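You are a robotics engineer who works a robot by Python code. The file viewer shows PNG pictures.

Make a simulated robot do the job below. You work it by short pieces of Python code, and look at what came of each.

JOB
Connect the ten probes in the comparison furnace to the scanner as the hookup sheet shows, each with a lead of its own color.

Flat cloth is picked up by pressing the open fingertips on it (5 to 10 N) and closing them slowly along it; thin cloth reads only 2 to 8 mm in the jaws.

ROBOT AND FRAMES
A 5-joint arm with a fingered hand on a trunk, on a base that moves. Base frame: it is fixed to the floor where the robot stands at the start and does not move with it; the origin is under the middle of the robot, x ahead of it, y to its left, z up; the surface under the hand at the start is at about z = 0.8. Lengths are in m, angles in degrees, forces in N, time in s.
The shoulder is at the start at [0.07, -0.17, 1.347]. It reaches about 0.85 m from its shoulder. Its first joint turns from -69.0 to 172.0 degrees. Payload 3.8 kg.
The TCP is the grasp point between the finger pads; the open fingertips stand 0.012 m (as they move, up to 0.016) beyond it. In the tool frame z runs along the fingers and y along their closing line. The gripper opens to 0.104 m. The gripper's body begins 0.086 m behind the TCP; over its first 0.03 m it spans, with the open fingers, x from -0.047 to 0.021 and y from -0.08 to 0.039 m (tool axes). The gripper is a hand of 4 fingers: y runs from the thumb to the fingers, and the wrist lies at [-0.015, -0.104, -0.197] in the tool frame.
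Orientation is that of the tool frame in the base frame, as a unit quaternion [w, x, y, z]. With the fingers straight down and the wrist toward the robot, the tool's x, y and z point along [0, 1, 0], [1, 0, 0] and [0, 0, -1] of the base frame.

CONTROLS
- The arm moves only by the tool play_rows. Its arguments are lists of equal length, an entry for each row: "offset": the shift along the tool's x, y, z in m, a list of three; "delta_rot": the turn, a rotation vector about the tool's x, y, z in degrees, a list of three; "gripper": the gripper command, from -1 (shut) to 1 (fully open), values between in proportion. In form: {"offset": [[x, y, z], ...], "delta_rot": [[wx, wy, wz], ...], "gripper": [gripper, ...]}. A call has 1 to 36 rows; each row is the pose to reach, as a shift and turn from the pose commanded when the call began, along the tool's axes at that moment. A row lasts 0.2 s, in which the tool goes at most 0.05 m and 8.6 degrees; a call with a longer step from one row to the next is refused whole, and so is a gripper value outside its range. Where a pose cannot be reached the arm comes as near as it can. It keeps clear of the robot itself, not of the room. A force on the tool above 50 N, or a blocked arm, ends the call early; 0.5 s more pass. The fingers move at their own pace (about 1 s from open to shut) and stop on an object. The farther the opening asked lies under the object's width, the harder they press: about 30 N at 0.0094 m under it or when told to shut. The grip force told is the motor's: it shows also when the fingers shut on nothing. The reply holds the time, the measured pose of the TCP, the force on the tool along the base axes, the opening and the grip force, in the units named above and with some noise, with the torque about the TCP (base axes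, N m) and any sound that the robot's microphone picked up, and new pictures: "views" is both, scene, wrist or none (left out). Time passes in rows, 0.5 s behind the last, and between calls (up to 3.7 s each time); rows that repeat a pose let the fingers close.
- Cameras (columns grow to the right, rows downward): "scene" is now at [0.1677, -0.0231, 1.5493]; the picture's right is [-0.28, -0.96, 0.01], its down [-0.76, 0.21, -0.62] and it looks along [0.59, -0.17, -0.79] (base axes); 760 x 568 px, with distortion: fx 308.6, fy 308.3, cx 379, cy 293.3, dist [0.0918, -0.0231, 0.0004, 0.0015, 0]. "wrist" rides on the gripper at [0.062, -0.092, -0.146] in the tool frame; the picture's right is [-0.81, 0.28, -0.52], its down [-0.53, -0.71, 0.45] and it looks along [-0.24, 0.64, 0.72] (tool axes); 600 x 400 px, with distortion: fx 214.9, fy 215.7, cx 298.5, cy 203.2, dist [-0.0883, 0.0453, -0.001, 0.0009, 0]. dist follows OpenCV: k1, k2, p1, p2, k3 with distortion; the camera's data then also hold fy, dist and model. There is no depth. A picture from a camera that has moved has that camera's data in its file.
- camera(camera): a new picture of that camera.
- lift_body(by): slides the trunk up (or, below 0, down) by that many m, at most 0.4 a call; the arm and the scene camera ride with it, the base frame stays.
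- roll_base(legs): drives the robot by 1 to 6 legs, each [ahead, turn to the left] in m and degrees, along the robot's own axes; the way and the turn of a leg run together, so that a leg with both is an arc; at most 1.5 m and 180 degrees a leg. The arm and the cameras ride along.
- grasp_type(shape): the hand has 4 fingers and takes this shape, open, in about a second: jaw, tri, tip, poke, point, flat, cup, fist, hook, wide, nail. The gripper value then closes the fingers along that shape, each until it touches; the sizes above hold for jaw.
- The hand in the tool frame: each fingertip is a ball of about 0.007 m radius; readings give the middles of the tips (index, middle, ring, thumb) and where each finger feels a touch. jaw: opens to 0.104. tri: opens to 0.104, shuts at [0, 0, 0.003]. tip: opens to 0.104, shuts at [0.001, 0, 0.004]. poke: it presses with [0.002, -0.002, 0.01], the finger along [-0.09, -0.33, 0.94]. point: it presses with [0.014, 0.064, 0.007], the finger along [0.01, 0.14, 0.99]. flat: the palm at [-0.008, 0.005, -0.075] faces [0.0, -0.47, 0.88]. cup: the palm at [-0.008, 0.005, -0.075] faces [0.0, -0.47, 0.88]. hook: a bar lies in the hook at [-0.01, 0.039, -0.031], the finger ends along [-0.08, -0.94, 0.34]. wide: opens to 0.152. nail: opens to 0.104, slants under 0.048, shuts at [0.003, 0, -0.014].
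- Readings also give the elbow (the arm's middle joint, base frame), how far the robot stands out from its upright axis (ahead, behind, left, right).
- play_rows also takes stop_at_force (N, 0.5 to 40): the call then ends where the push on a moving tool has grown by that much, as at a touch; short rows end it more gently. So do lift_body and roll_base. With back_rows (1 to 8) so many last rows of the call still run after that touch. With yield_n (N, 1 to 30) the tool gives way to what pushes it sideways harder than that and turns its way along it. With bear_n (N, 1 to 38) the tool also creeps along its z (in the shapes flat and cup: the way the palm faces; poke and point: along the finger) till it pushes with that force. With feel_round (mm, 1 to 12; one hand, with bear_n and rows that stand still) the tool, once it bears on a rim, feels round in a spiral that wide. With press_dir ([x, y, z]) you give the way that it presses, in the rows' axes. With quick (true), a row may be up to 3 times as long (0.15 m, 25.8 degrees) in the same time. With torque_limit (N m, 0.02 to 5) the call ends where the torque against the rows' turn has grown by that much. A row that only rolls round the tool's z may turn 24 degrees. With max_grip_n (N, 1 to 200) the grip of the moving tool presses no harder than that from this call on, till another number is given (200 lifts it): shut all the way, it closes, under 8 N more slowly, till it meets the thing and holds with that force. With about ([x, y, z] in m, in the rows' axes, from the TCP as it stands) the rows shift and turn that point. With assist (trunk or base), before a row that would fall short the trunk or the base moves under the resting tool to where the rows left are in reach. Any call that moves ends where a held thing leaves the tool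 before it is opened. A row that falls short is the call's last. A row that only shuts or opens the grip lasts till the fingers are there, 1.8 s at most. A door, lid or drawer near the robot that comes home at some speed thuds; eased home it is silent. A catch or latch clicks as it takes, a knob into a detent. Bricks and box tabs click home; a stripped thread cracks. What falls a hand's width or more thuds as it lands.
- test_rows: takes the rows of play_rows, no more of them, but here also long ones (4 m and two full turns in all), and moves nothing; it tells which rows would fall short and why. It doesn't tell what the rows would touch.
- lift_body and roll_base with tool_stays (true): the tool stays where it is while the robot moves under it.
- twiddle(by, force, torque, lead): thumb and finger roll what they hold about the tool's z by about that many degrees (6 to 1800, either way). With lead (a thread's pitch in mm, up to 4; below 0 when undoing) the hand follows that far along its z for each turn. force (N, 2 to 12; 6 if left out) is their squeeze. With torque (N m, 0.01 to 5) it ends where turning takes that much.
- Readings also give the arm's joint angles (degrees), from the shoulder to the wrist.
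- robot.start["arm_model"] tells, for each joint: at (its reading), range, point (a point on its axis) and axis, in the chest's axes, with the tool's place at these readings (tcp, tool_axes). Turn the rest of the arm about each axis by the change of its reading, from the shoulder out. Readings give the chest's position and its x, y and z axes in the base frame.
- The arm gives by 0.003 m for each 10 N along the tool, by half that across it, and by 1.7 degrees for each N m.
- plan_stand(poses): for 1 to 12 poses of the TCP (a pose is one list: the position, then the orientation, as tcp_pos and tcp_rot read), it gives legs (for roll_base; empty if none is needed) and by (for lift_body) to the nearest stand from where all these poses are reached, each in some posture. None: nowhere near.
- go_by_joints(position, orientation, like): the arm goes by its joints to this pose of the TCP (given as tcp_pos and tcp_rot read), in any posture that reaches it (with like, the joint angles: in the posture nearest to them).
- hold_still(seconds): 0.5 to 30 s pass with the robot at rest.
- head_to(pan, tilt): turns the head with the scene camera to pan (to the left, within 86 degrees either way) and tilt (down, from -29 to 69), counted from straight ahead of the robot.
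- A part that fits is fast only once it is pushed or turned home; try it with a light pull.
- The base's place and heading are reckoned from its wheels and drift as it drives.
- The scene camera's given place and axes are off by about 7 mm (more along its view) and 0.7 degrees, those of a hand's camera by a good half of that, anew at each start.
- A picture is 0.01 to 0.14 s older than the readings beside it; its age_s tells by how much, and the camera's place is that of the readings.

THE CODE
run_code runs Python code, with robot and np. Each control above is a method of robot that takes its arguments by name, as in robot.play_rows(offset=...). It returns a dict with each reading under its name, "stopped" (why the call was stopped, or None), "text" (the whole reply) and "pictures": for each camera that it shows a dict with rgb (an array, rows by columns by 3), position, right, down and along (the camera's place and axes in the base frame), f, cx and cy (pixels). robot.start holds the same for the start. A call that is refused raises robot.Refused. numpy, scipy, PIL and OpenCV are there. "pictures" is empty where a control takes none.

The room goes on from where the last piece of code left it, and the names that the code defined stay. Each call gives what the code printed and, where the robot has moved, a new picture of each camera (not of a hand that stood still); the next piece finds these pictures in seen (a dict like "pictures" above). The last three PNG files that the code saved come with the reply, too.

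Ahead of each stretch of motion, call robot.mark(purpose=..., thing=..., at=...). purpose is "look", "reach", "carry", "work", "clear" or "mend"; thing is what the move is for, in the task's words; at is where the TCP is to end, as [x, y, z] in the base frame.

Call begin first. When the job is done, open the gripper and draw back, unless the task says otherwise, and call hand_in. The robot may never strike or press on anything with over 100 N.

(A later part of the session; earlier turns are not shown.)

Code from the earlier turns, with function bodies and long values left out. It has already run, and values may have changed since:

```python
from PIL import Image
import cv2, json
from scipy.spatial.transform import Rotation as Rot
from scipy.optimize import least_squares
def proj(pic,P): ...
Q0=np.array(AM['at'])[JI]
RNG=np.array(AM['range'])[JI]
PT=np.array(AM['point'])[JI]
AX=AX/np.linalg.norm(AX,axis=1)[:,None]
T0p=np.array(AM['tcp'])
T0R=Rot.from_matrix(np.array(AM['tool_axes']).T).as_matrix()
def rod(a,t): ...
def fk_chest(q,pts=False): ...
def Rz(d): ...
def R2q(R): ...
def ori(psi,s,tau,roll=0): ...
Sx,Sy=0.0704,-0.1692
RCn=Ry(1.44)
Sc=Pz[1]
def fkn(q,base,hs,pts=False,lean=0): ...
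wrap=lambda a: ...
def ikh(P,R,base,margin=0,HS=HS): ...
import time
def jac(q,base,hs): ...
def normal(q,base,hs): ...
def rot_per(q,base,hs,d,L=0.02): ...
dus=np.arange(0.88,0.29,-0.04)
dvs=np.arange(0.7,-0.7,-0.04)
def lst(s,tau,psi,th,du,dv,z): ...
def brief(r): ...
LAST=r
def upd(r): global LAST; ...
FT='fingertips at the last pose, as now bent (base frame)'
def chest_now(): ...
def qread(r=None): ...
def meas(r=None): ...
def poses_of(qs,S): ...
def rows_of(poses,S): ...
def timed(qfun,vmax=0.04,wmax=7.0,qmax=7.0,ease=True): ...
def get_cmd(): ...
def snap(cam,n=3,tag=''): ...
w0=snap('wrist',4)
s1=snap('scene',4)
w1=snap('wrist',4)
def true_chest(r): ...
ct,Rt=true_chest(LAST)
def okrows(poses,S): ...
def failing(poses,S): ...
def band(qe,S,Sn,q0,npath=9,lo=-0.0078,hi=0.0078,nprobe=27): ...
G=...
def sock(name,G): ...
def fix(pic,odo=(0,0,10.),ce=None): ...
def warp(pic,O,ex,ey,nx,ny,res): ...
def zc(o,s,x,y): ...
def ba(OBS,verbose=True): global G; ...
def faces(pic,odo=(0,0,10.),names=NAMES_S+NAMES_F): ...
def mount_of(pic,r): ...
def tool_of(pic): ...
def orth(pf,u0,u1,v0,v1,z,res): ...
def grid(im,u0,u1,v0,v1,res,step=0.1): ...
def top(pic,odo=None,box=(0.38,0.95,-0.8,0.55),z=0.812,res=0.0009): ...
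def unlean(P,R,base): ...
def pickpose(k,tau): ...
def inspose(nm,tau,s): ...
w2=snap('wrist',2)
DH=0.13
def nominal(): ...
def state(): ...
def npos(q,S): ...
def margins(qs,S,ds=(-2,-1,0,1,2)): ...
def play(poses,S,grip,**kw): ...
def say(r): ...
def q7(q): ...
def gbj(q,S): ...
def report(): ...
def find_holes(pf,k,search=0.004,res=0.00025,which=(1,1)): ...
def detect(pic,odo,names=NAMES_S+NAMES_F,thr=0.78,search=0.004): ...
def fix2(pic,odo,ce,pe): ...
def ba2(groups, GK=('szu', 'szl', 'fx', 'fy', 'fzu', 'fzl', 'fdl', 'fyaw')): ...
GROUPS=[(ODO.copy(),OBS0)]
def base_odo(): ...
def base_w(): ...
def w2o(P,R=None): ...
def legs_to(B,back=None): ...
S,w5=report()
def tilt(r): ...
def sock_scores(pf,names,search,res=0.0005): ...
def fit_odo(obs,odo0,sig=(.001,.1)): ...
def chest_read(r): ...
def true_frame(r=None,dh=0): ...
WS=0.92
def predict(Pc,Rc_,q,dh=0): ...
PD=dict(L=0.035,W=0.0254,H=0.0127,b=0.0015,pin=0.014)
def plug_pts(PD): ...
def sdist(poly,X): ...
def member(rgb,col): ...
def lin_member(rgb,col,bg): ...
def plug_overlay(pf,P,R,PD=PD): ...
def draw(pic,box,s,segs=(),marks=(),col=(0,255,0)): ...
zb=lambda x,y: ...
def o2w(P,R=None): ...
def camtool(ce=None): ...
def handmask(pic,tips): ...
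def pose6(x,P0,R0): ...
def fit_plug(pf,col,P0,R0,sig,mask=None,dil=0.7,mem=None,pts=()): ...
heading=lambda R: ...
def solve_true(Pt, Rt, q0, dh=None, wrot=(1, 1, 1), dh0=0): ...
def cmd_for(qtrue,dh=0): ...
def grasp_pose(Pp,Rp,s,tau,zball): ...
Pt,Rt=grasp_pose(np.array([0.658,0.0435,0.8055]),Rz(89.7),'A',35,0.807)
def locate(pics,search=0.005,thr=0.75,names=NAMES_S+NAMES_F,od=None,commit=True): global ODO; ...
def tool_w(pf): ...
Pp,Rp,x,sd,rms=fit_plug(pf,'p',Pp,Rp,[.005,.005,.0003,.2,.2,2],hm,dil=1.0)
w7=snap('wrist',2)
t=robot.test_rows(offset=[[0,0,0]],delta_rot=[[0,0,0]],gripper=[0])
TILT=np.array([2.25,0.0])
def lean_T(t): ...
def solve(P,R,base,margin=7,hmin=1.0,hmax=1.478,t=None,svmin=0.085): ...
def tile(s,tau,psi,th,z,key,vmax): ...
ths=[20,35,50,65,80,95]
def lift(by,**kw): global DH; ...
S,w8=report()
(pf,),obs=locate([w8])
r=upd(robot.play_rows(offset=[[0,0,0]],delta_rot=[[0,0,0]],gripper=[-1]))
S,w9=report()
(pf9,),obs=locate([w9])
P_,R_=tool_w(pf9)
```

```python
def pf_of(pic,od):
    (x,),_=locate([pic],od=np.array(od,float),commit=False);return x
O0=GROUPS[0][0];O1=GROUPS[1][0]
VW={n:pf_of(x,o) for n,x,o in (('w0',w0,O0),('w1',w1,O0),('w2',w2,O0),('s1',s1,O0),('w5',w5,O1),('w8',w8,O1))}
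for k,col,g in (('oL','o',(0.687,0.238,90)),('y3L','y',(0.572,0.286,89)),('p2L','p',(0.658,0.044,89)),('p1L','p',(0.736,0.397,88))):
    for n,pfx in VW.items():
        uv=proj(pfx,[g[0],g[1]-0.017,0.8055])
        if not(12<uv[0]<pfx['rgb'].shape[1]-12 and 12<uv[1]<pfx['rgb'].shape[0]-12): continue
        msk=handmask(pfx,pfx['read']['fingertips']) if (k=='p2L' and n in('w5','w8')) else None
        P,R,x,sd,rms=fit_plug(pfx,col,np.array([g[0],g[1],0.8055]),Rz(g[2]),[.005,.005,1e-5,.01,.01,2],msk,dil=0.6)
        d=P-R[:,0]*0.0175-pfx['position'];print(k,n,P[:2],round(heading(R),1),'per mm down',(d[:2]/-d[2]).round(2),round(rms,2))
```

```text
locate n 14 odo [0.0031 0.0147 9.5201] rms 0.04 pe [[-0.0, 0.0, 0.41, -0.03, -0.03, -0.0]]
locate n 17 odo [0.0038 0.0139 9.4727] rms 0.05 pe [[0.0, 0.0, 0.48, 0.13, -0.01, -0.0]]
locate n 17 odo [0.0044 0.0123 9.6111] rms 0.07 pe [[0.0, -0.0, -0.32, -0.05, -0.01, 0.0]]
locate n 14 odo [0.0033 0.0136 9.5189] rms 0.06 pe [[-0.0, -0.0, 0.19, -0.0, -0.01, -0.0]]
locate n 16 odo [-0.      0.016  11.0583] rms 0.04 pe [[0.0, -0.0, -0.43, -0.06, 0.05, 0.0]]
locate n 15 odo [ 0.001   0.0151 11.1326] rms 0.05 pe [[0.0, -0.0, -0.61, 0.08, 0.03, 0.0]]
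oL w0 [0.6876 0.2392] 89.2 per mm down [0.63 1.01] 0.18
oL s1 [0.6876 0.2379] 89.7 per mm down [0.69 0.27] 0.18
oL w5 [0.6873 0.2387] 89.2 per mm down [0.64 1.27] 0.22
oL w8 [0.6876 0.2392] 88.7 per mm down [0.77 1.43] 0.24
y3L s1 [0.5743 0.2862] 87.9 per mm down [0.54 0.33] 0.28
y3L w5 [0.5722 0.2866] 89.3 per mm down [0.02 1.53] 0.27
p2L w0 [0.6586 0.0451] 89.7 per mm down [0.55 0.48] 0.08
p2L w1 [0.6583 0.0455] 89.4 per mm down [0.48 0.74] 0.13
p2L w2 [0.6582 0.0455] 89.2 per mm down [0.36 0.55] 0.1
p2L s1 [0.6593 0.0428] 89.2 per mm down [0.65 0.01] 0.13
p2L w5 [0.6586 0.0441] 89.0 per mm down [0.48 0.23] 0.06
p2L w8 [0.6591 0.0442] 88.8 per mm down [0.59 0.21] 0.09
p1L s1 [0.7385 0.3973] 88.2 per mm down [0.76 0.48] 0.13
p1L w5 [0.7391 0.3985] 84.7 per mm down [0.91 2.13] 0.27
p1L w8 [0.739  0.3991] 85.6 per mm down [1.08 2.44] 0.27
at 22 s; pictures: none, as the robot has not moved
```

```python
ZT=0.800;ZM=0.8063
def handmask(pic,tips,rad=0.0085):
    x=pic['rgb'].astype(int);dark=((x.max(2)<115)&(x.max(2)-x.min(2)<14)).astype(np.uint8)
    dark=cv2.morphologyEx(dark,cv2.MORPH_OPEN,np.ones((9,9),np.uint8));m=cv2.dilate(dark,np.ones((5,5),np.uint8))
    ct=camtool()
    for t,o in ((tips[0],(1.0,-4.0)),(tips[3],(-3.0,-3.5))):
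        uv=proj(ct,t)+o;d=np.linalg.norm(np.array(t)-ct['position']);cv2.circle(m,(int(round(uv[0])),int(round(uv[1]))),int(rad/d*215+1.5),1,-1)
    return m>0
def pin_pts(pf,P,R,side,xs=(0.006,0.008,0.010,0.012),half=0.0042):
    # middle of a pin across its picture, where it differs from what lies beside it
    out=[];img=pf['rgb'].astype(np.float32)
    a_,b_2=proj(pf,P+np.array([[0,side*G['hs']/2,0],[0.014,side*G['hs']/2,0]])@R.T);t=(b_2-a_)/np.linalg.norm(b_2-a_);nrm=np.array([-t[1],t[0]])
    sc=pf['f']/np.linalg.norm(P-pf['position']);ss=np.linspace(-half*sc,half*sc,41)
    for x in xs:
        L=np.array([x,side*G['hs']/2,0]);c=proj(pf,P+R@L);pts=(c+ss[:,None]*nrm).astype(np.float32)
        v=cv2.remap(img,pts[None,:,0],pts[None,:,1],cv2.INTER_LINEAR)[0]
        bg=np.linspace(v[:3].mean(0),v[-3:].mean(0),41);w=np.linalg.norm(v-bg,axis=1);w=np.clip(w/w.max()-0.15,0,0.45)
        out.append((L,c+nrm*(w@ss)/w.sum(),nrm))
    return out
def fit_plug(pf,col,P0,R0,sig,mask=None,dil=0.7,mem=None,pins=(),pts=()):
    mem=member(pf['rgb'],col) if mem is None else mem
    x=np.zeros(6);sig=np.array(sig,float);V=plug_pts(PD)
    for it,(blur,w) in enumerate(((2.5,9),(1.0,4),(0.55,3),(0.55,3))):
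        P,R=pose6(x,P0,R0);uv=proj(pf,P+V@R.T);lo=np.maximum(np.floor(uv.min(0)-w-2),0).astype(int);hi=np.minimum(np.ceil(uv.max(0)+w+2),[mem.shape[1]-1,mem.shape[0]-1]).astype(int)
        X,Y=np.meshgrid(np.arange(lo[0],hi[0]+1),np.arange(lo[1],hi[1]+1));X=np.c_[X.ravel(),Y.ravel()]
        k=abs(sdist(uv,X)-dil)<w
        if mask is not None: k&=~mask[X[:,1],X[:,0]]
        X=X[k];m=mem[X[:,1],X[:,0]];pp=[a for s_ in pins for a in pin_pts(pf,P,R,s_)] if it>1 else []
        def f(y):
            x=y*sig;P,R=pose6(x,P0,R0);d=sdist(proj(pf,P+V@R.T),X)-dil
            ex=[(proj(pf,P+R@a)-b)@n_/0.15 for a,b,n_ in pp]+list(np.ravel([(proj(pf,P+R@np.array(a))-b)/0.15 for a,b in pts]))
            return np.r_[(1/(1+np.exp(np.clip(d/blur*1.6,-30,30)))-m)/0.5,ex,y]
        s=least_squares(f,x/sig,loss='soft_l1',jac='3-point');x=s.x*sig
    sd=np.sqrt(np.diag(np.linalg.inv(s.jac.T@s.jac)))*sig
    return (*pose6(x,P0,R0),x,sd,np.sqrt(np.mean(s.fun[:len(m)]**2))*0.5)
hm=handmask(w9,LAST['fingertips'])
P9,R9,x,sd,rms=fit_plug(pf9,'p',np.array([0.659,0.0445,ZM]),Rz(89),[.003,.003,.0003,1,1,2],hm,dil=0.8,pins=(1,-1));print(P9,x,sd,rms)
P_,R_=tool_w(pf9);HP,HR=R_.T@(P9-P_),R_.T@R9;print('in hand',HP,Rot.from_matrix(ori(0,'A',35)@HR).as_rotvec(degrees=True),'pinch in plug frame',HR.T@(np.array([0,-0.0005,0.004])-HP))
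v=dict(w9,rgb=w9['rgb'].copy());v['rgb'][hm]=v['rgb'][hm]//2+np.array([60,0,0],np.uint8)
Image.fromarray(draw(v,(250,200,340,280),9,plug_overlay(pf9,P9,R9))).save('a.png')
def tool_for(Pplug,Rplug):
    R=Rplug@HR.T;return Pplug-R@HP,R
O,Rs=sock('M',G)
qi,dhi,_,_=solve_true(*tool_for(O-[0.007,0,0],Rs),np.array([-17.5,50,80,-78,160.]),dh0=-0.1);print('engaged',qi,dhi,cmd_for(qi,dhi))
qpre,_,e1,e2=solve_true(*tool_for(O-[0.03,0,0],Rs),qi,dh=dhi);qnpre,lam,_=cmd_for(qpre,dhi);print(qpre,e1,e2,qnpre,lam)
def path_true(qa,qb,S,dh=0,n=12):
    out=[]
    for t in np.linspace(0,1,n):
        q=qa+(qb-qa)*t;P,R=poses_of([q],S)[0];Pt_,Rt_,_=predict(P+[0,0,dh],R,q,dh);Pw,Rw=o2w(Pt_,Rt_);out.append(np.r_[Pw,np.linalg.norm(P+[0,0,dh]-Pt_),Pw+Rw@(HP+HR[:,0]*0.015)])
    return np.array(out)
print(path_true(S['q'],qnpre,S,0.025))
```

```text
[0.6591 0.045  0.8064] [ 0.0005 -0.0001  0.0001 -1.0021  1.7742  1.1392] [0.0002 0.0002 0.0003 1.0588 1.4796 0.9083] 0.0915276836980926
in hand [0.0118 0.0004 0.0135] [-1.1344  1.788   0.3706] pinch in plug frame [-0.0151  0.001   0.0005]
engaged [-18.1164  50.5382  80.6862 -77.1802 163.0667] -0.09702292547703734 (array([-12.0591,  48.4337,  67.2252, -67.2682, 158.0993]), np.float64(0.006513807106323647), np.float64(7.822740558837967e-16))
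[-22.4677  50.8718  85.7525 -79.5032 166.4529] [ 0.  0. -0.] [-0.0248  0.0341 -0.0217] [-17.0154  48.6494  73.2059 -69.9766 161.8262] 0.008611788473336901
[[0.6573 0.0263 0.837  0.0394 0.6577 0.0587 0.8323]
 [0.6872 0.0345 0.8313 0.0399 0.6914 0.0665 0.8259]
 [0.7159 0.0422 0.8305 0.04   0.7242 0.0733 0.8244]
 [0.7426 0.0492 0.8357 0.039  0.7548 0.0788 0.8287]
 [0.7653 0.0554 0.8473 0.0364 0.7815 0.0828 0.8397]
 [0.7817 0.0598 0.8644 0.032  0.8016 0.0845 0.8563]
 [0.791  0.0615 0.8833 0.0267 0.8143 0.0829 0.875 ]
 [0.7955 0.061  0.9005 0.0217 0.8219 0.0786 0.8925]
 [0.7984 0.0599 0.9159 0.0174 0.8273 0.0734 0.9084]
 [0.8008 0.0592 0.9319 0.0138 0.8316 0.0682 0.9254]
 [0.8019 0.0585 0.9506 0.0114 0.8339 0.0628 0.9453]
 [0.8006 0.0577 0.9724 0.01   0.8331 0.0572 0.9687]]
at 22 s; pictures: a.png
```

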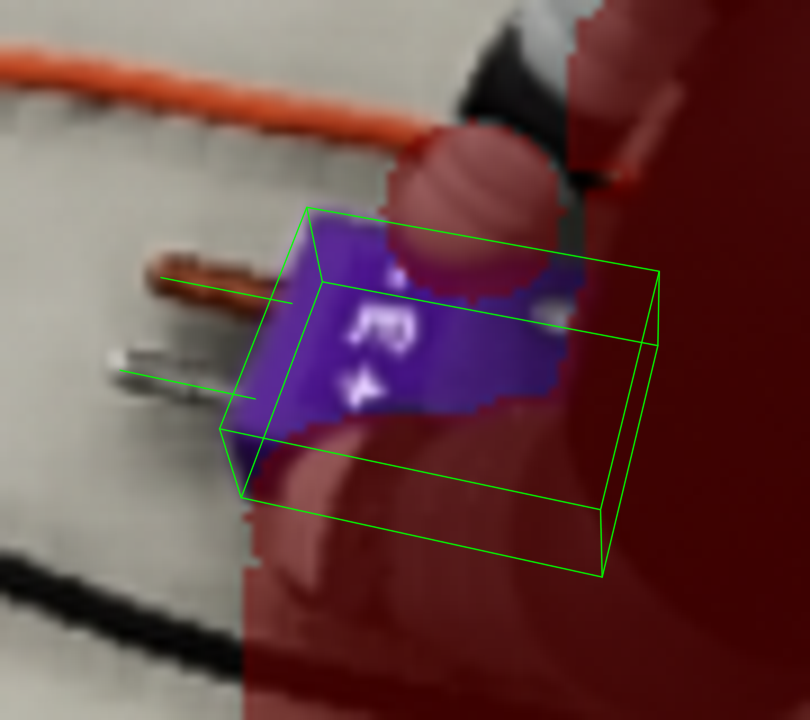

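```python
P9,R9,x,sd,rms=fit_plug(pf9,'p',np.array([0.659,0.0445,ZM]),Rz(89),[.003,.003,.0002,.2,.2,2],hm,dil=0.8,pins=(1,-1));print(P9,heading(R9),rms)
P_,R_=tool_w(pf9);HP,HR=R_.T@(P9-P_),R_.T@R9
qi,dhi,_,_=solve_true(*tool_for(O-[0.007,0,0],Rs),qi,dh0=-0.1)
qpre,_,e1,e2=solve_true(*tool_for(O-[0.035,0,0],Rs),qi,dh=dhi);qnpre,lam,_=cmd_for(qpre,dhi);DHI=DH+dhi;print(qpre,qnpre,DHI)
robot.mark(purpose='carry',thing='purple plug to probe M',at=w2o(tool_for(O,Rs)[0]).tolist())
r=lift(0.026);say(r)
S=state();r=gbj(qnpre,S);say(r);print(tilt(r))
S,w10=report()
(pf,),obs=locate([w10]);P_,R_=tool_w(pf);print(P_)
def inhand(pic,col,sig=(.002,.0005,.002,1,3,2),pins=(1,-1),dil=0.8):
    ct=dict(camtool(),rgb=pic['rgb']);hm=handmask(pic,LAST['fingertips'])
    P,R,x,sd,rms=fit_plug(ct,col,HP,HR,sig,hm,dil=dil,pins=pins);print('inhand change mm',(x[:3]*1e3).round(1),'deg',x[3:].round(1),'rms %.2f'%rms);return P,R,ct
P1,R1,ct=inhand(w10,'p')
Image.fromarray(draw(w10,(250,200,340,280),8,plug_overlay(ct,HP,HR))).save('a.png')
```

```text
[0.6592 0.0452 0.8064] 91.11965562810715 0.10677228151186527
[-21.1332  49.7537  85.1632 -81.4963 164.5102] [-15.7285  47.7334  72.564  -72.0078 160.0047] 0.019990988257377995
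clock: 23.3 | tcp_pos: [0.6481, -0.1159, 0.8389] | wrist_force: [0.7, -0.6, -0.4] | ft_torque: [0.01, -0.02, 0.0] | grip_width: 0.0175 | finger_force: 30.0 | fingertips: [[0.0001, 0.0159, 0.0047], [-0.0079, -0.0028, -0.0579], [-0.0246, -0.0041, -0.0662], [-0.0001, -0.0178, 0.0033]] | touch: [[-0.0004, 0.0118, 0.0049], -, -, [-0.0002, -0.0131, 0.0024]] | joint angles: [-28.3, 40.0, 0.0, 31.8, 0.0, 41.5, 94.5] | robot x, y, heading: [0.1634, 0.2557, 38.0] | chest position: [0.1998, 0.206, 1.4886] | stops so far: 3
Traceback (most recent call last):
  File "code43", line 8, in <module>
    S=state();r=gbj(qnpre,S);say(r);print(tilt(r))
                ~~~^^^^^^^^^
  File "code29", line 5, in gbj
    return upd(robot.go_by_joints(position=P.tolist(),orientation=R2q(R),like=q7(q)))
               ~~~~~~~~~~~~~~~~~~^^^^^^^^^^^^^^^^^^^^^^^^^^^^^^^^^^^^^^^^^^^^^^^^^^^
Refused: it found no way there; nothing moved
at 23 s; pictures: scene, wrist
```

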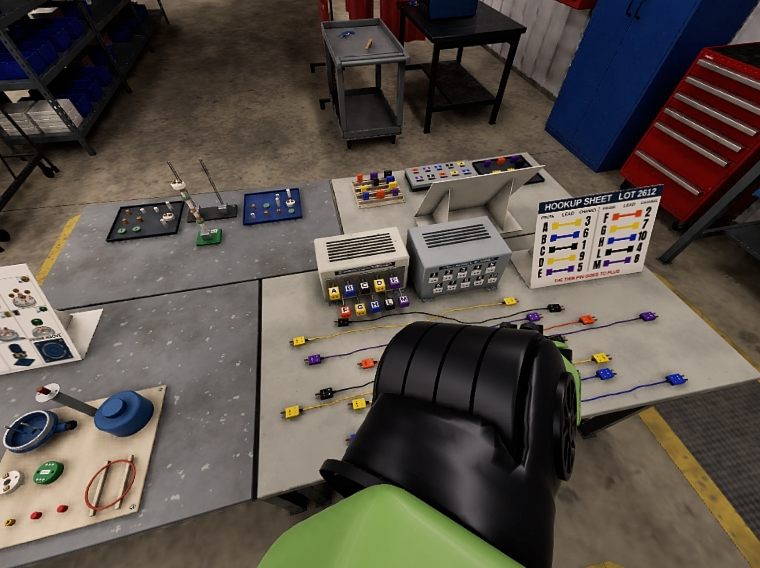

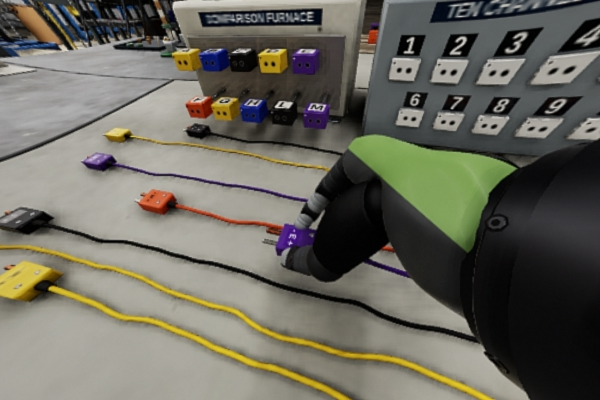

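```python
S=state();print(S['q'],S['res'],DH)
qs=timed(lambda t:S['q']+(qnpre-S['q'])*t);ps=poses_of(qs,S);print(np.array([np.r_[o2w(p_[0]),q] for p_,q in zip(ps,qs)]));print(margins(qs,S,(-3,0,3)))
P,R=ps[-1];print(robot.plan_stand(poses=[P.tolist()+R2q(R)])['text'])
off,rot=rows_of(ps[-1:],S);print(robot.test_rows(offset=off,delta_rot=rot,gripper=[-1])['text'])
```

```text
[-30.3849  41.7087  32.7994  42.363   98.1237] [-0.0002  0.0002  0.0003 -0.0002 -0.0001  0.0001] 0.13829999999999995
[[  0.6452   0.0413   0.8666 -29.984   41.8735  33.8872  39.2343  99.8165]
 [  0.6624   0.0453   0.8616 -29.093   42.2398  36.3045  32.2817 103.5782]
 [  0.6789   0.0489   0.8581 -28.2021  42.606   38.7218  25.329  107.34  ]
 [  0.6947   0.0521   0.8561 -27.3111  42.9722  41.1391  18.3764 111.1018]
 [  0.7097   0.055    0.8556 -26.4201  43.3385  43.5564  11.4238 114.8635]
 [  0.7237   0.0574   0.8566 -25.5291  43.7047  45.9737   4.4711 118.6253]
 [  0.7368   0.0595   0.8591 -24.6382  44.071   48.391   -2.4815 122.3871]
 [  0.7487   0.0612   0.863  -23.7472  44.4372  50.8083  -9.4341 126.1488]
 [  0.7596   0.0625   0.8685 -22.8562  44.8035  53.2256 -16.3867 129.9106]
 [  0.7691   0.0635   0.8754 -21.9653  45.1697  55.6429 -23.3394 133.6724]
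 [  0.7773   0.0642   0.8837 -21.0743  45.536   58.0602 -30.292  137.4341]
 [  0.7842   0.0646   0.8933 -20.1833  45.9022  60.4775 -37.2446 141.1959]
 [  0.7895   0.0647   0.9044 -19.2923  46.2684  62.8948 -44.1973 144.9576]
 [  0.7934   0.0647   0.9167 -18.4014  46.6347  65.3121 -51.1499 148.7194]
 [  0.7957   0.0646   0.9303 -17.5104  47.0009  67.7294 -58.1025 152.4812]
 [  0.7963   0.0643   0.945  -16.6194  47.3672  70.1467 -65.0552 156.2429]
 [  0.7958   0.0642   0.9561 -15.9957  47.6236  71.8388 -69.922  158.8762]
 [  0.7954   0.0641   0.961  -15.7285  47.7334  72.564  -72.0078 160.0047]]
{-3: [], 0: [], 3: []}
legs: [[0.0, -90.0], [0.15, 0.0], [0.0, 90.0]]
by: -0.1
would fall short: row 1 (row 1: the arm is stretched; short by 0.183 m and 90.0 degrees; another posture of the arm reaches the last pose; with assist the robot looks for a place from which the rows are in reach)
fingertips at the last pose, as now bent (base frame): [[0.788, -0.121, 0.958], [0.75, -0.094, 1.003], [0.733, -0.088, 1.0], [0.794, -0.088, 0.958]]
at 23 s; pictures: scene, wrist
```

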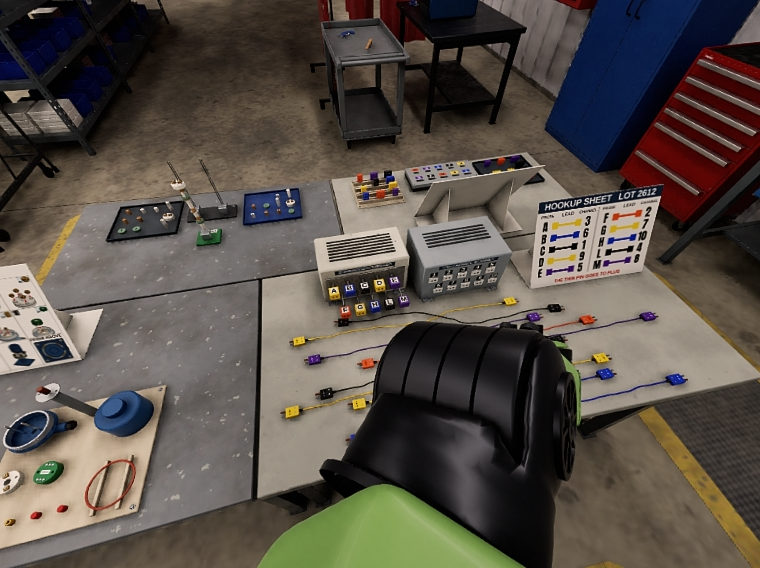

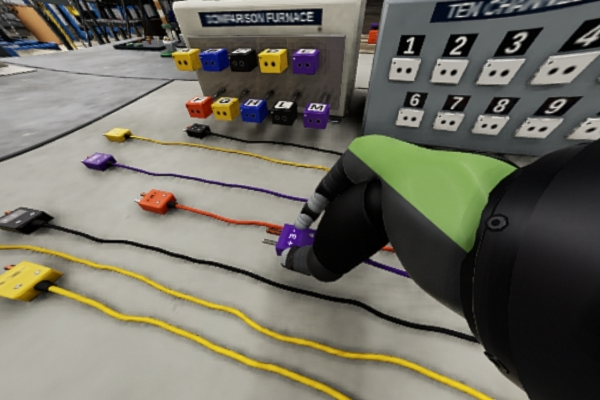

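```python
dh_=DHI-DH
for so,up in ((0.07,0.02),(0.10,0.05),(0.13,0.08)):
    qw,_,e1,e2=solve_true(*tool_for(O+[-so,0,up],Rs),qpre,dh=dh_);qnw,lam,_=cmd_for(qw,dh_)
    pt=path_true(S['q'],qnw,S,0);print(so,up,qnw.round(1),e2.round(1),'minz',pt[:,2].min().round(3),'end',pt[-1,:4])
    if min((qnw-RNG[:,0]).min(),(RNG[:,1]-qnw).min(),(RNG[:,1]-qw).min())<2: print('limit');continue
    try:
        r=gbj(qnw,S);say(r);print(tilt(r));break
    except robot.Refused as e: print(e)
S,w10=report()
(pf,),obs=locate([w10]);P_,R_=tool_w(pf);print(P_)
def inhand(pic,col,sig=(.002,.0005,.002,1,3,2),pins=(1,-1),dil=0.8):
    ct=dict(camtool(),rgb=pic['rgb']);hm=handmask(pic,LAST['fingertips'])
    P,R,x,sd,rms=fit_plug(ct,col,HP,HR,sig,hm,dil=dil,pins=pins);print('inhand change mm',(x[:3]*1e3).round(1),'deg',x[3:].round(1),'rms %.2f'%rms);return P,R,ct
P1,R1,ct=inhand(w10,'p')
Image.fromarray(draw(w10,(250,200,340,280),8,plug_overlay(ct,HP,HR))).save('a.png')
```

```text
0.07 0.02 [-24.7  49.9  84.9 -78.8 167. ] [-0.9  1.4 -0.9] minz 0.831 end [0.7607 0.0579 0.9894 0.0139]
limit
0.1 0.05 [-33.2  53.5  96.6 -86.  174.4] [-2.1  3.5 -2.1] minz 0.833 end [0.7414 0.0652 1.0199 0.0193]
limit
0.13 0.08 [-41.   57.3 107.1 -92.9 181.9] [-3.   5.5 -3.3] minz 0.835 end [0.7313 0.083  1.0542 0.0429]
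limit
cmd [ 0.6292 -0.0992  0.869 ] q [-30.4  41.7  32.8  42.4  98.1] res [-0.2  0.2  0.3] | cmd-true mm [-19.4  16.3  31.9] deg [-0.41 -0.33 -0.52] dq [ 2.1 -1.7 -1.  -0.9 -3.6] n [-0.46  0.46  0.76]
locate n 16 odo [ 0.0003  0.0166 10.998 ] rms 0.04 pe [[-0.0, 0.0, -0.68, 0.04, 0.07, -0.0]]
[0.6588 0.0271 0.8363]
inhand change mm [-0.4  0.1  0.4] deg [-1.6 -1.1 -1. ] rms 0.08
at 23 s; pictures: scene, wrist, a.png
```

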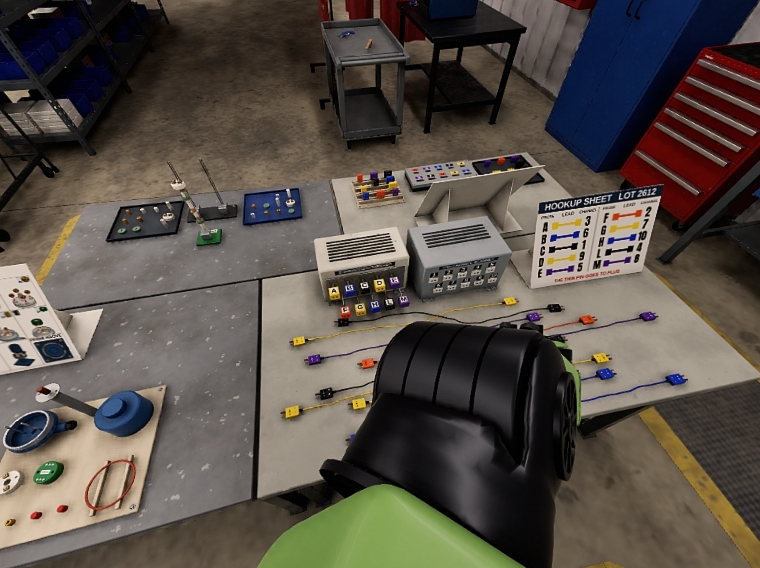

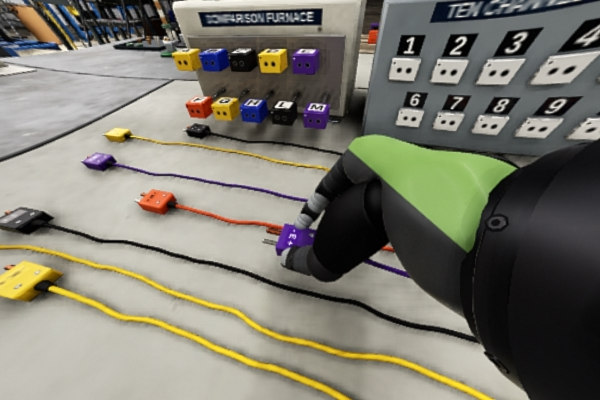

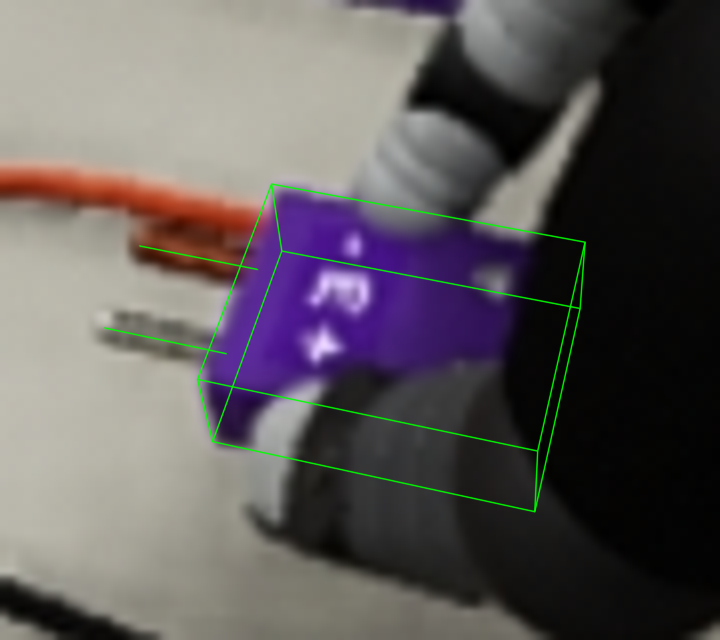

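```python
for qnw in ([-21,49,82,-74,160],[-24,50,88,-70,155],[-27,50,92,-55,145],[-28,50,80,-20,125]):
    qnw=np.array(qnw,float);pt=path_true(S['q'],qnw,S,0);print(qnw,'minz',pt[:,2].min().round(3),'max pin u',pt[:,4].max().round(3),'end',pt[-1,:4])
    if pt[:,2].min()<0.828 or pt[:,4].max()>0.835: continue
    try:
        r=gbj(qnw,S);say(r);print(tilt(r));break
    except robot.Refused as e: print(e)
S,w10=report()
(pf,),obs=locate([w10]);P_,R_=tool_w(pf);print(P_)
P1,R1,ct=inhand(w10,'p')
Image.fromarray(draw(w10,(250,200,340,280),8,plug_overlay(ct,HP,HR))).save('a.png')
```

```text
[-21.  49.  82. -74. 160.] minz 0.832 max pin u 0.815 end [0.7795 0.0801 0.9833 0.0146]
it found no way there; nothing moved
[-24.  50.  88. -70. 155.] minz 0.833 max pin u 0.81 end [0.7762 0.1167 0.9904 0.0181]
it found no way there; nothing moved
[-27.  50.  92. -55. 145.] minz 0.836 max pin u 0.8 end [0.7718 0.1867 0.9864 0.0222]
it found no way there; nothing moved
[-28.  50.  80. -20. 125.] minz 0.838 max pin u 0.795 end [0.7815 0.2279 0.9487 0.0233]
clock: 25.5 | tcp_pos: [0.8105, 0.0565, 0.9456] | wrist_force: [0.1, 0.7, -0.7] | ft_torque: [0.03, -0.03, 0.01] | grip_width: 0.0175 | finger_force: 30.0 | fingertips: [[0.0001, 0.0159, 0.0047], [-0.0079, -0.0028, -0.0579], [-0.0246, -0.0041, -0.0662], [-0.0001, -0.0178, 0.0033]] | touch: [[0.0005, 0.0115, 0.0041], -, -, [0.0003, -0.0127, 0.004]] | joint angles: [-26.2, 49.2, 0.0, 86.0, 0.0, -27.8, 122.1] | robot x, y, heading: [0.1634, 0.2557, 38.0] | chest position: [0.1995, 0.2067, 1.488] | stops so far: 3
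[2.2396 0.0138]
cmd [0.7838 0.0555 0.9478] q [-28.  50.  80. -20. 125.] res [ 0.5  0.1 -0.1] | cmd-true mm [-25.5  -1.3   3.7] deg [-0.21 -0.94 -0.55] dq [ 1.8 -0.8  6.  -7.8 -2.9] n [-0.98 -0.11  0.15]
locate n 5 odo [-0.0001  0.0187 10.9544] rms 0.03 pe [[-0.0, 0.0, -1.32, 0.01, 0.04, -0.0]]
[0.7835 0.2282 0.9427]
inhand change mm [-1.4  2.   3.5] deg [-12.2  -0.4  -5.4] rms 0.10
at 26 s; pictures: scene, wrist, a.png
```

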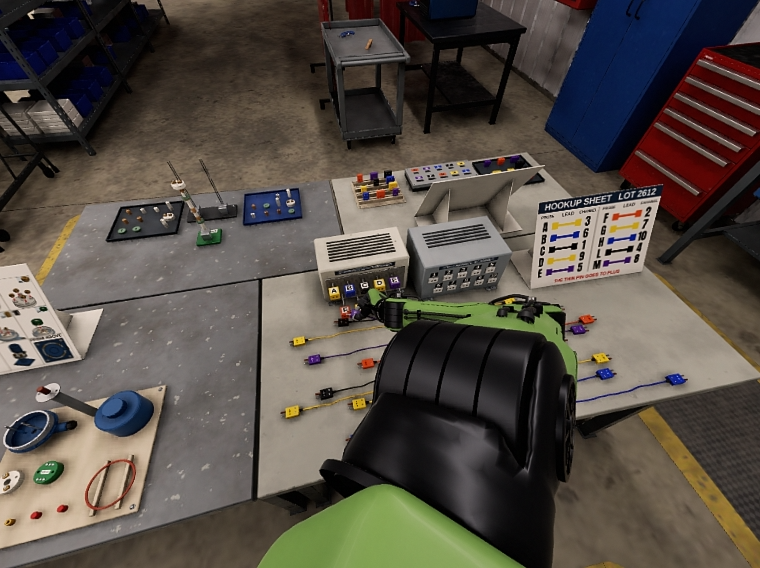

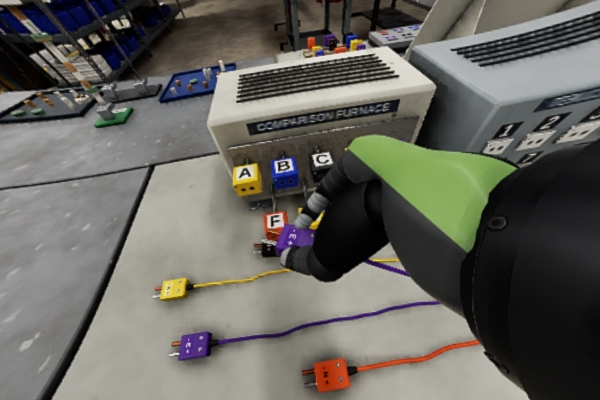

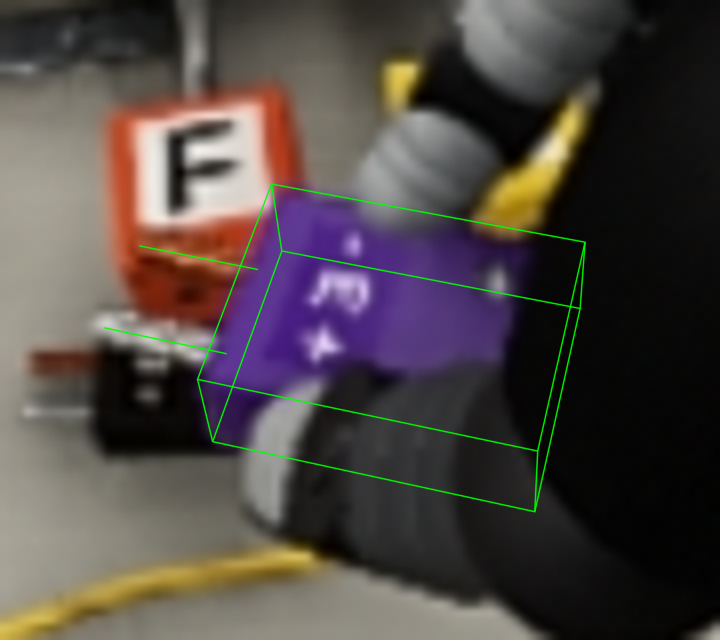

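```python
pt=path_true(S['q'],qnpre,S,0);print(pt)
if pt[:,4].max()<0.85:
    try:
        r=gbj(qnpre,S);say(r);print(tilt(r))
        r=lift(DHI-DH);say(r);print(tilt(r))
    except robot.Refused as e: print(e)
S,w11=report()
(pf,),obs=locate([w11]);P_,R_=tool_w(pf);print(P_,'plug',P_+R_@HP-O,Rot.from_matrix(R_@HR).as_rotvec(degrees=True))
ct=dict(camtool(),rgb=w11['rgb'])
def sock_marks(pf,k): O,R=sock(k,G);return proj(pf,[O+R[:,1]*G['hs']/2,O-R[:,1]*G['hs']/2])
Image.fromarray(draw(w11,(200,180,340,290),8,plug_overlay(ct,HP,HR),[(sock_marks(pf,'M'),(255,255,0))])).save('a.png')
```

```text
[[0.7813 0.2293 0.9487 0.0231 0.7944 0.2593 0.9452]
 [0.7915 0.2136 0.9503 0.0234 0.8076 0.2419 0.9462]
 [0.7991 0.1969 0.9526 0.0231 0.818  0.2233 0.9479]
 [0.804  0.1797 0.955  0.0225 0.8256 0.2039 0.9499]
 [0.8067 0.1624 0.957  0.0214 0.8308 0.1841 0.9516]
 [0.8078 0.1455 0.9583 0.0201 0.8341 0.1644 0.9527]
 [0.8077 0.1292 0.9592 0.0185 0.8359 0.1452 0.9536]
 [0.8069 0.1138 0.9601 0.0168 0.8367 0.1265 0.9545]
 [0.8052 0.0991 0.9614 0.015  0.8362 0.1085 0.9559]
 [0.8026 0.0851 0.9632 0.0133 0.8345 0.0912 0.958 ]
 [0.7991 0.0719 0.9658 0.0116 0.8315 0.0745 0.961 ]
 [0.7945 0.0595 0.9691 0.01   0.8271 0.0585 0.9649]]
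it found no way there; nothing moved
cmd [0.7838 0.0555 0.9478] q [-28.  50.  80. -20. 125.] res [ 0.5  0.1 -0.1] | cmd-true mm [-25.5  -1.4   3.7] deg [-0.21 -0.93 -0.56] dq [ 1.8 -0.8  6.  -7.8 -2.9] n [-0.98 -0.11  0.15]
locate n 5 odo [ 0.0001  0.0185 10.9711] rms 0.03 pe [[0.0, -0.0, -1.42, 0.02, 0.04, 0.0]]
[0.7837 0.2284 0.9426] plug [-0.0571  0.1865  0.0933] [ 6.101   1.8935 67.4109]
at 26 s; pictures: scene, wrist, a.png
```

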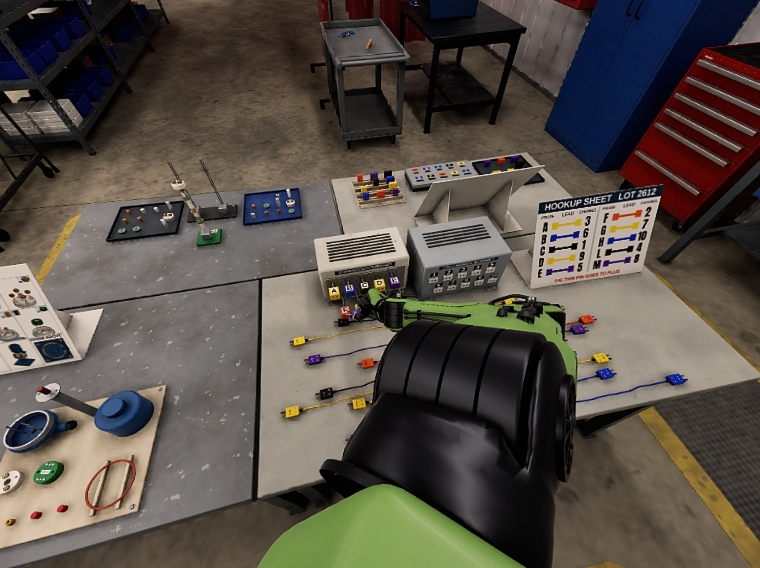

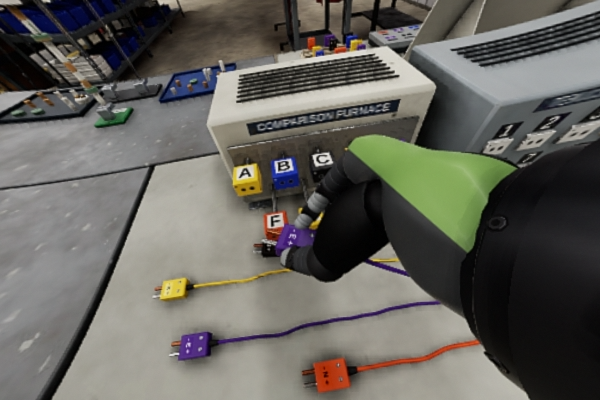

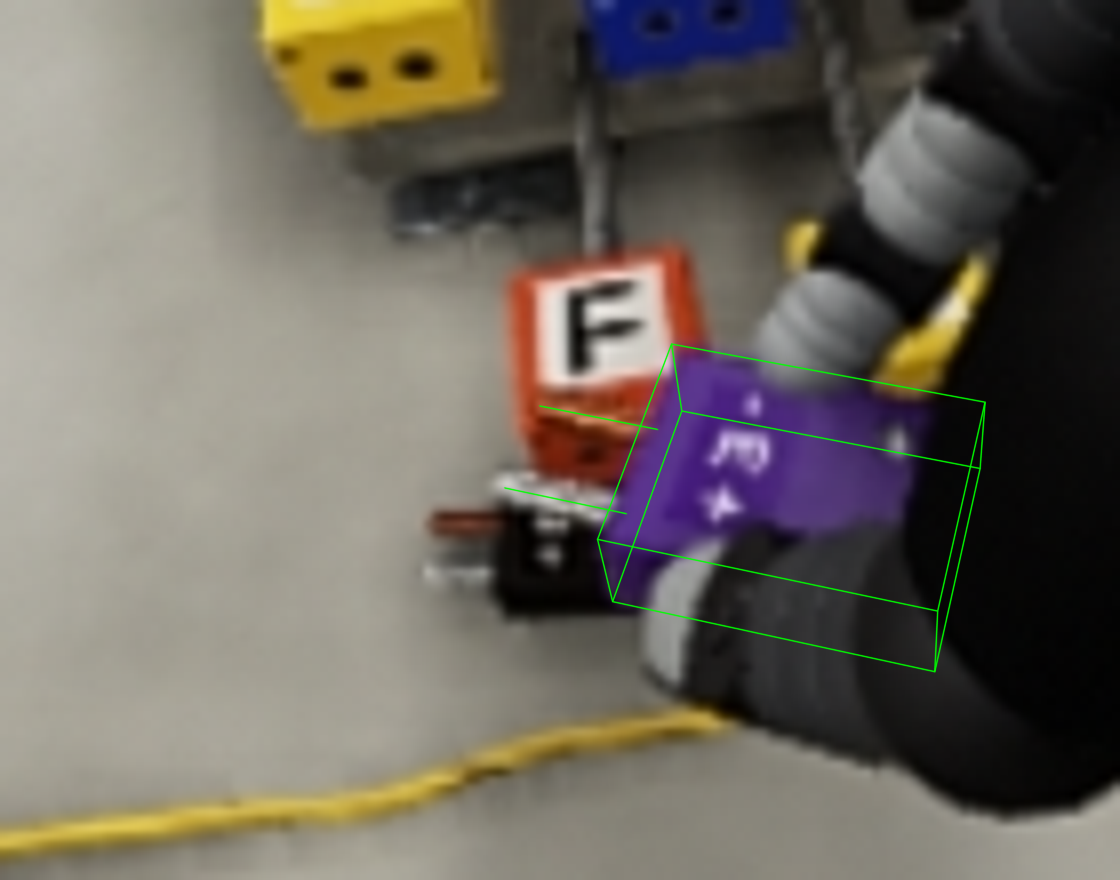

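```python
def move_q(qn,grip,S=None,check=True,vmax=0.035,wmax=7,qmax=7,**kw):
    S=state() if S is None else S
    qs=timed(lambda t:S['q']+(qn-S['q'])*t,vmax,wmax,qmax);ps=poses_of(qs,S)
    if check:
        f=failing(ps,S)
        if f: print('test fails',f,okrows(ps,S));return None
    g=grip if np.isscalar(grip) else np.interp(np.linspace(0,1,len(ps)),np.linspace(0,1,len(grip)),grip)
    r=play(ps,S,g,**kw);say(r);return r
r=move_q(qnpre,-1);print(tilt(r))
S,w11=report()
```

```text
clock: 29.3 | tcp_pos: [0.7713, -0.1493, 0.9545] | wrist_force: [-0.3, 0.9, 0.3] | ft_torque: [0.02, -0.04, 0.01] | grip_width: 0.0175 | finger_force: 29.7 | fingertips: [[0.0001, 0.0159, 0.0047], [-0.0079, -0.0028, -0.0579], [-0.0246, -0.0041, -0.0662], [0.0008, -0.0182, 0.0029]] | touch: [[-0.0002, 0.0121, 0.0031], -, -, [-0.0003, -0.0128, 0.0033]] | joint angles: [-23.0, 49.6, 0.0, 81.4, 0.0, -80.9, 165.2] | joints allow a turn about the tool's z of: [0.0, 0.0] | robot x, y, heading: [0.1634, 0.2557, 38.0] | chest position: [0.199, 0.2063, 1.4877] | stops so far: 4 | stopped in row 12: the arm was blocked; the commanded pose is now the measured one
[ 2.2467 -0.0184]
cmd [ 0.7813 -0.1105  0.9589] q [-16.8  47.8  72.9 -72.2 160.4] res [ 0.1  0.3 -0.5] | cmd-true mm [ 8.6 37.   4.9] deg [ 2.07 -1.62  2.34] dq [-6.2  1.8  8.5 -8.7  4.8] n [-0.18 -0.47  0.86]
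at 29 s; pictures: scene, wrist
```

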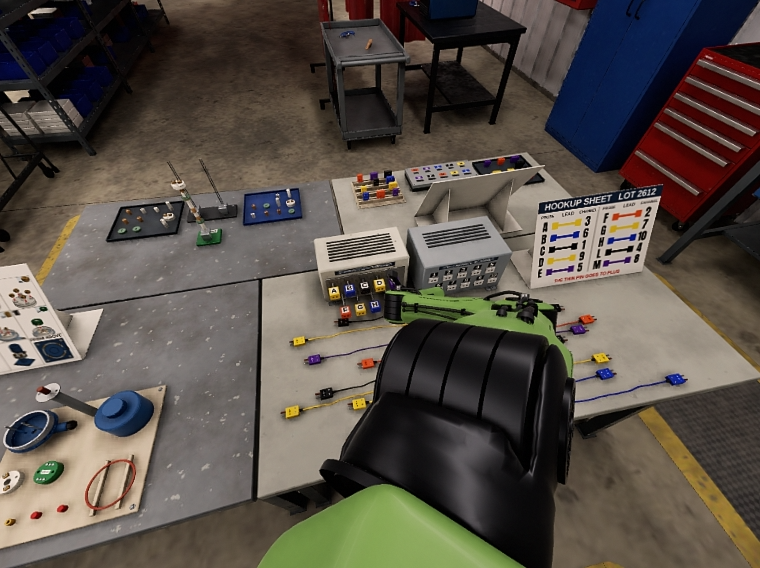

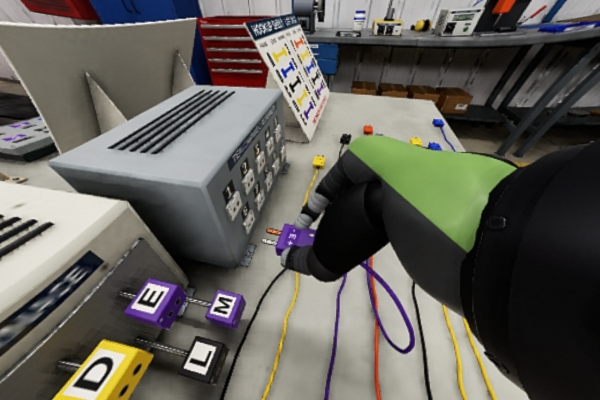

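```python
CL=8.6
def servo(Pc,Rc_,qn,dh=0,r=None,mode='clip'):
    c,Rch=true_frame(r,dh)
    def J_e(q):
        p1,R1=fk_chest(q);M=Rch@RCn.T;J=jac(q,(0,0,0),1.3);J=np.r_[M@J[:3],WS*M@J[3:]]
        return J,np.r_[Pc-c-Rch@p1,WS*Rot.from_matrix(Rc_@(Rch@R1).T).as_rotvec()]
    q=qn.copy()
    for it in range({'one':1}.get(mode,12)):
        J,e=J_e(q);q=q+np.degrees(np.linalg.solve(J.T@J+1e-4*np.eye(5),J.T@e))
        if mode=='iter': q=qn+np.clip(q-qn,-CL,CL)
    raw=q-qn
    if mode=='bnd':
        s=least_squares(lambda x:J_e(x)[1],qn,bounds=(qn-CL,qn+CL));q=s.x
    q=np.clip(qn+np.clip(q-qn,-CL,CL),RNG[:,0]-3,RNG[:,1]+3);p1,R1=fk_chest(q);return c+Rch@p1,Rch@R1,q,raw
print('seen',qread()-S['q'])
P_,R_=tool_of(w11)
for mode in ('clip','one','iter','bnd'):
    P,R,q,raw=servo(S['P'],S['R'],S['q'],mode=mode);print(mode,(q-S['q']).round(1),raw.round(1),((P-P_)*1e3).round(1),Rot.from_matrix(R@R_.T).as_rotvec(degrees=True).round(2))
w12=snap('wrist',1);print(tool_of(w12)[0],P_)
```

```text
seen [-6.1546  1.8292  8.5235 -8.6503  4.7714]
clip [-5.8  1.9  8.6 -8.6  4.8] [ -5.8   1.9  13.7 -10.3   4.8] [2.2 1.3 1.8] [ 0.12 -0.32  0.05]
one [-6.8  1.9  8.6 -8.6  5.5] [ -6.8   1.9  15.  -10.8   5.5] [-5.3 -4.1 -1.2] [-0.3   0.06 -0.34]
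iter [-6.1  2.   8.6 -8.6  5. ] [-6.1  2.   8.6 -8.6  5. ] [ 0.7 -0.4  1.4] [-0.02 -0.28 -0.06]
bnd [-3.2  1.5  8.6 -6.9  2.8] [ -5.8   1.9  13.7 -10.3   4.8] [21.  21.9  4.3] [ 2.48 -1.28  2.21]
[ 0.7726 -0.1475  0.954 ] [ 0.7726 -0.1475  0.954 ]
at 29 s; pictures: none, as the robot has not moved
```

```python
def frames(base,h,t=None):
    t=TILT if t is None else t;L,o=lean_T(t);Rb=Rz(base[2]);b=np.array([base[0],base[1],0]);Ssh=np.array([Sx,Sy,h])-RCn@Sc
    return (b+Rb@Ssh,Rb@RCn),(b+Rb@(o+L@Ssh),Rb@L@RCn)
def fkJ(q):
    R=np.eye(3);t=np.zeros(3);ax=np.zeros((5,3));pt=np.zeros((5,3))
    for i in range(5):
        pt[i]=R@PT[i]+t;ax[i]=R@AX[i];Ri=rod(AX[i],np.radians(q[i]-Q0[i]));t=R@(PT[i]-Ri@PT[i])+t;R=R@Ri
    p_=R@T0p+t;return p_,R@T0R,np.cross(ax,p_-pt).T,ax.T
def rv(R):
    v=np.array([R[2,1]-R[1,2],R[0,2]-R[2,0],R[1,0]-R[0,1]])/2;s=np.linalg.norm(v);return v if s<1e-9 else v/s*np.arctan2(s,(np.trace(R)-1)/2)
def inv_servo(qt,Fn,Ft):
    # commanded joints whose capped lean correction gives the true joints qt
    p1,R1,Jp,Jr=fkJ(qt);P,R=Ft[0]+Ft[1]@p1,Ft[1]@R1;J=np.r_[Ft[1]@Jp,WS*Ft[1]@Jr];Ji=np.linalg.solve(J.T@J+1e-4*np.eye(5),J.T)
    dq=np.zeros(5)
    for it in range(60):
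        p2,R2,_,_=fkJ(qt-dq);e=np.r_[Fn[0]+Fn[1]@p2-P,WS*rv(Fn[1]@R2@R.T)]
        d2=np.clip(dq+0.8*np.degrees(Ji@e),-CL,CL)
        if abs(d2-dq).max()<0.003: break
        dq=d2
    return qt-dq,np.linalg.norm(e[:3]),np.degrees(np.linalg.norm(e[3:]))/WS,dq
def solve2(P,R,base,t=None,**kw):
    out=[]
    for a_ in solve(P,R,base,t=t,**kw):
        qn,ep,er,dq=inv_servo(a_['q'],*frames(base,a_['h'],t));m=min((qn-RNG[:,0]).min(),(RNG[:,1]-qn).min())
        if m>2: out.append(dict(a_,qn=qn,ep=ep,er=er,dq=dq,mn=m))
    return out
print(inv_servo(qread(),nominal(),true_frame()),S['q'])
def tile(s,tau,psi,th,z,key,vmax):
    R=ori(psi,s,tau);im=np.zeros((len(dus),len(dvs),3),np.uint8)+40
    for i,x in enumerate(dus):
        for j,y in enumerate(dvs):
            if np.hypot(x,y)>1.05 or (psi==0 and x<0.58): continue
            so=solve2(np.array([x,y,z]),R,(0,0,th),margin=4)
            if so: im[i,j]=cv2.applyColorMap(np.uint8([[np.clip(min(a[key] for a in so)/vmax,0,1)*255]]),cv2.COLORMAP_JET)[0,0,::-1]
    im=cv2.resize(im,None,fx=7,fy=7,interpolation=cv2.INTER_NEAREST)
    cv2.line(im,(int(18*7),0),(int(18*7),200),(255,255,255),1);k=int(((0.88-0.72)/0.04+.5)*7);cv2.line(im,(0,k),(400,k),(255,255,255),1)
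    cv2.putText(im,f'{s} t{tau} psi{psi} th{th}',(2,100),0,0.4,(255,255,255),1)
    return np.pad(im,((2,2),(2,2),(0,0)))
t0=time.time()
Image.fromarray(np.vstack([np.hstack([tile(s,tau,psi,th,z,'ep',0.05) for th in ths]) for s,tau,psi,z in (('A',35,90,0.81),('A',20,0,0.87),('A',35,0,0.87),('A',50,0,0.87),('B',35,-90,0.81),('B',20,0,0.87),('B',35,0,0.87),('B',50,0,0.87))])).save('b.png');print(time.time()-t0)
```

```text
(array([-16.8261,  47.5687,  72.8   , -72.3   , 160.094 ]), np.float64(0.03950181124315815), np.float64(3.499077871521392), array([-6.1739,  2.0313,  8.6   , -8.6   ,  5.106 ])) [-16.8454  47.7708  72.8765 -72.2497 160.4286]
56.25616407394409
at 29 s; pictures: b.png
```

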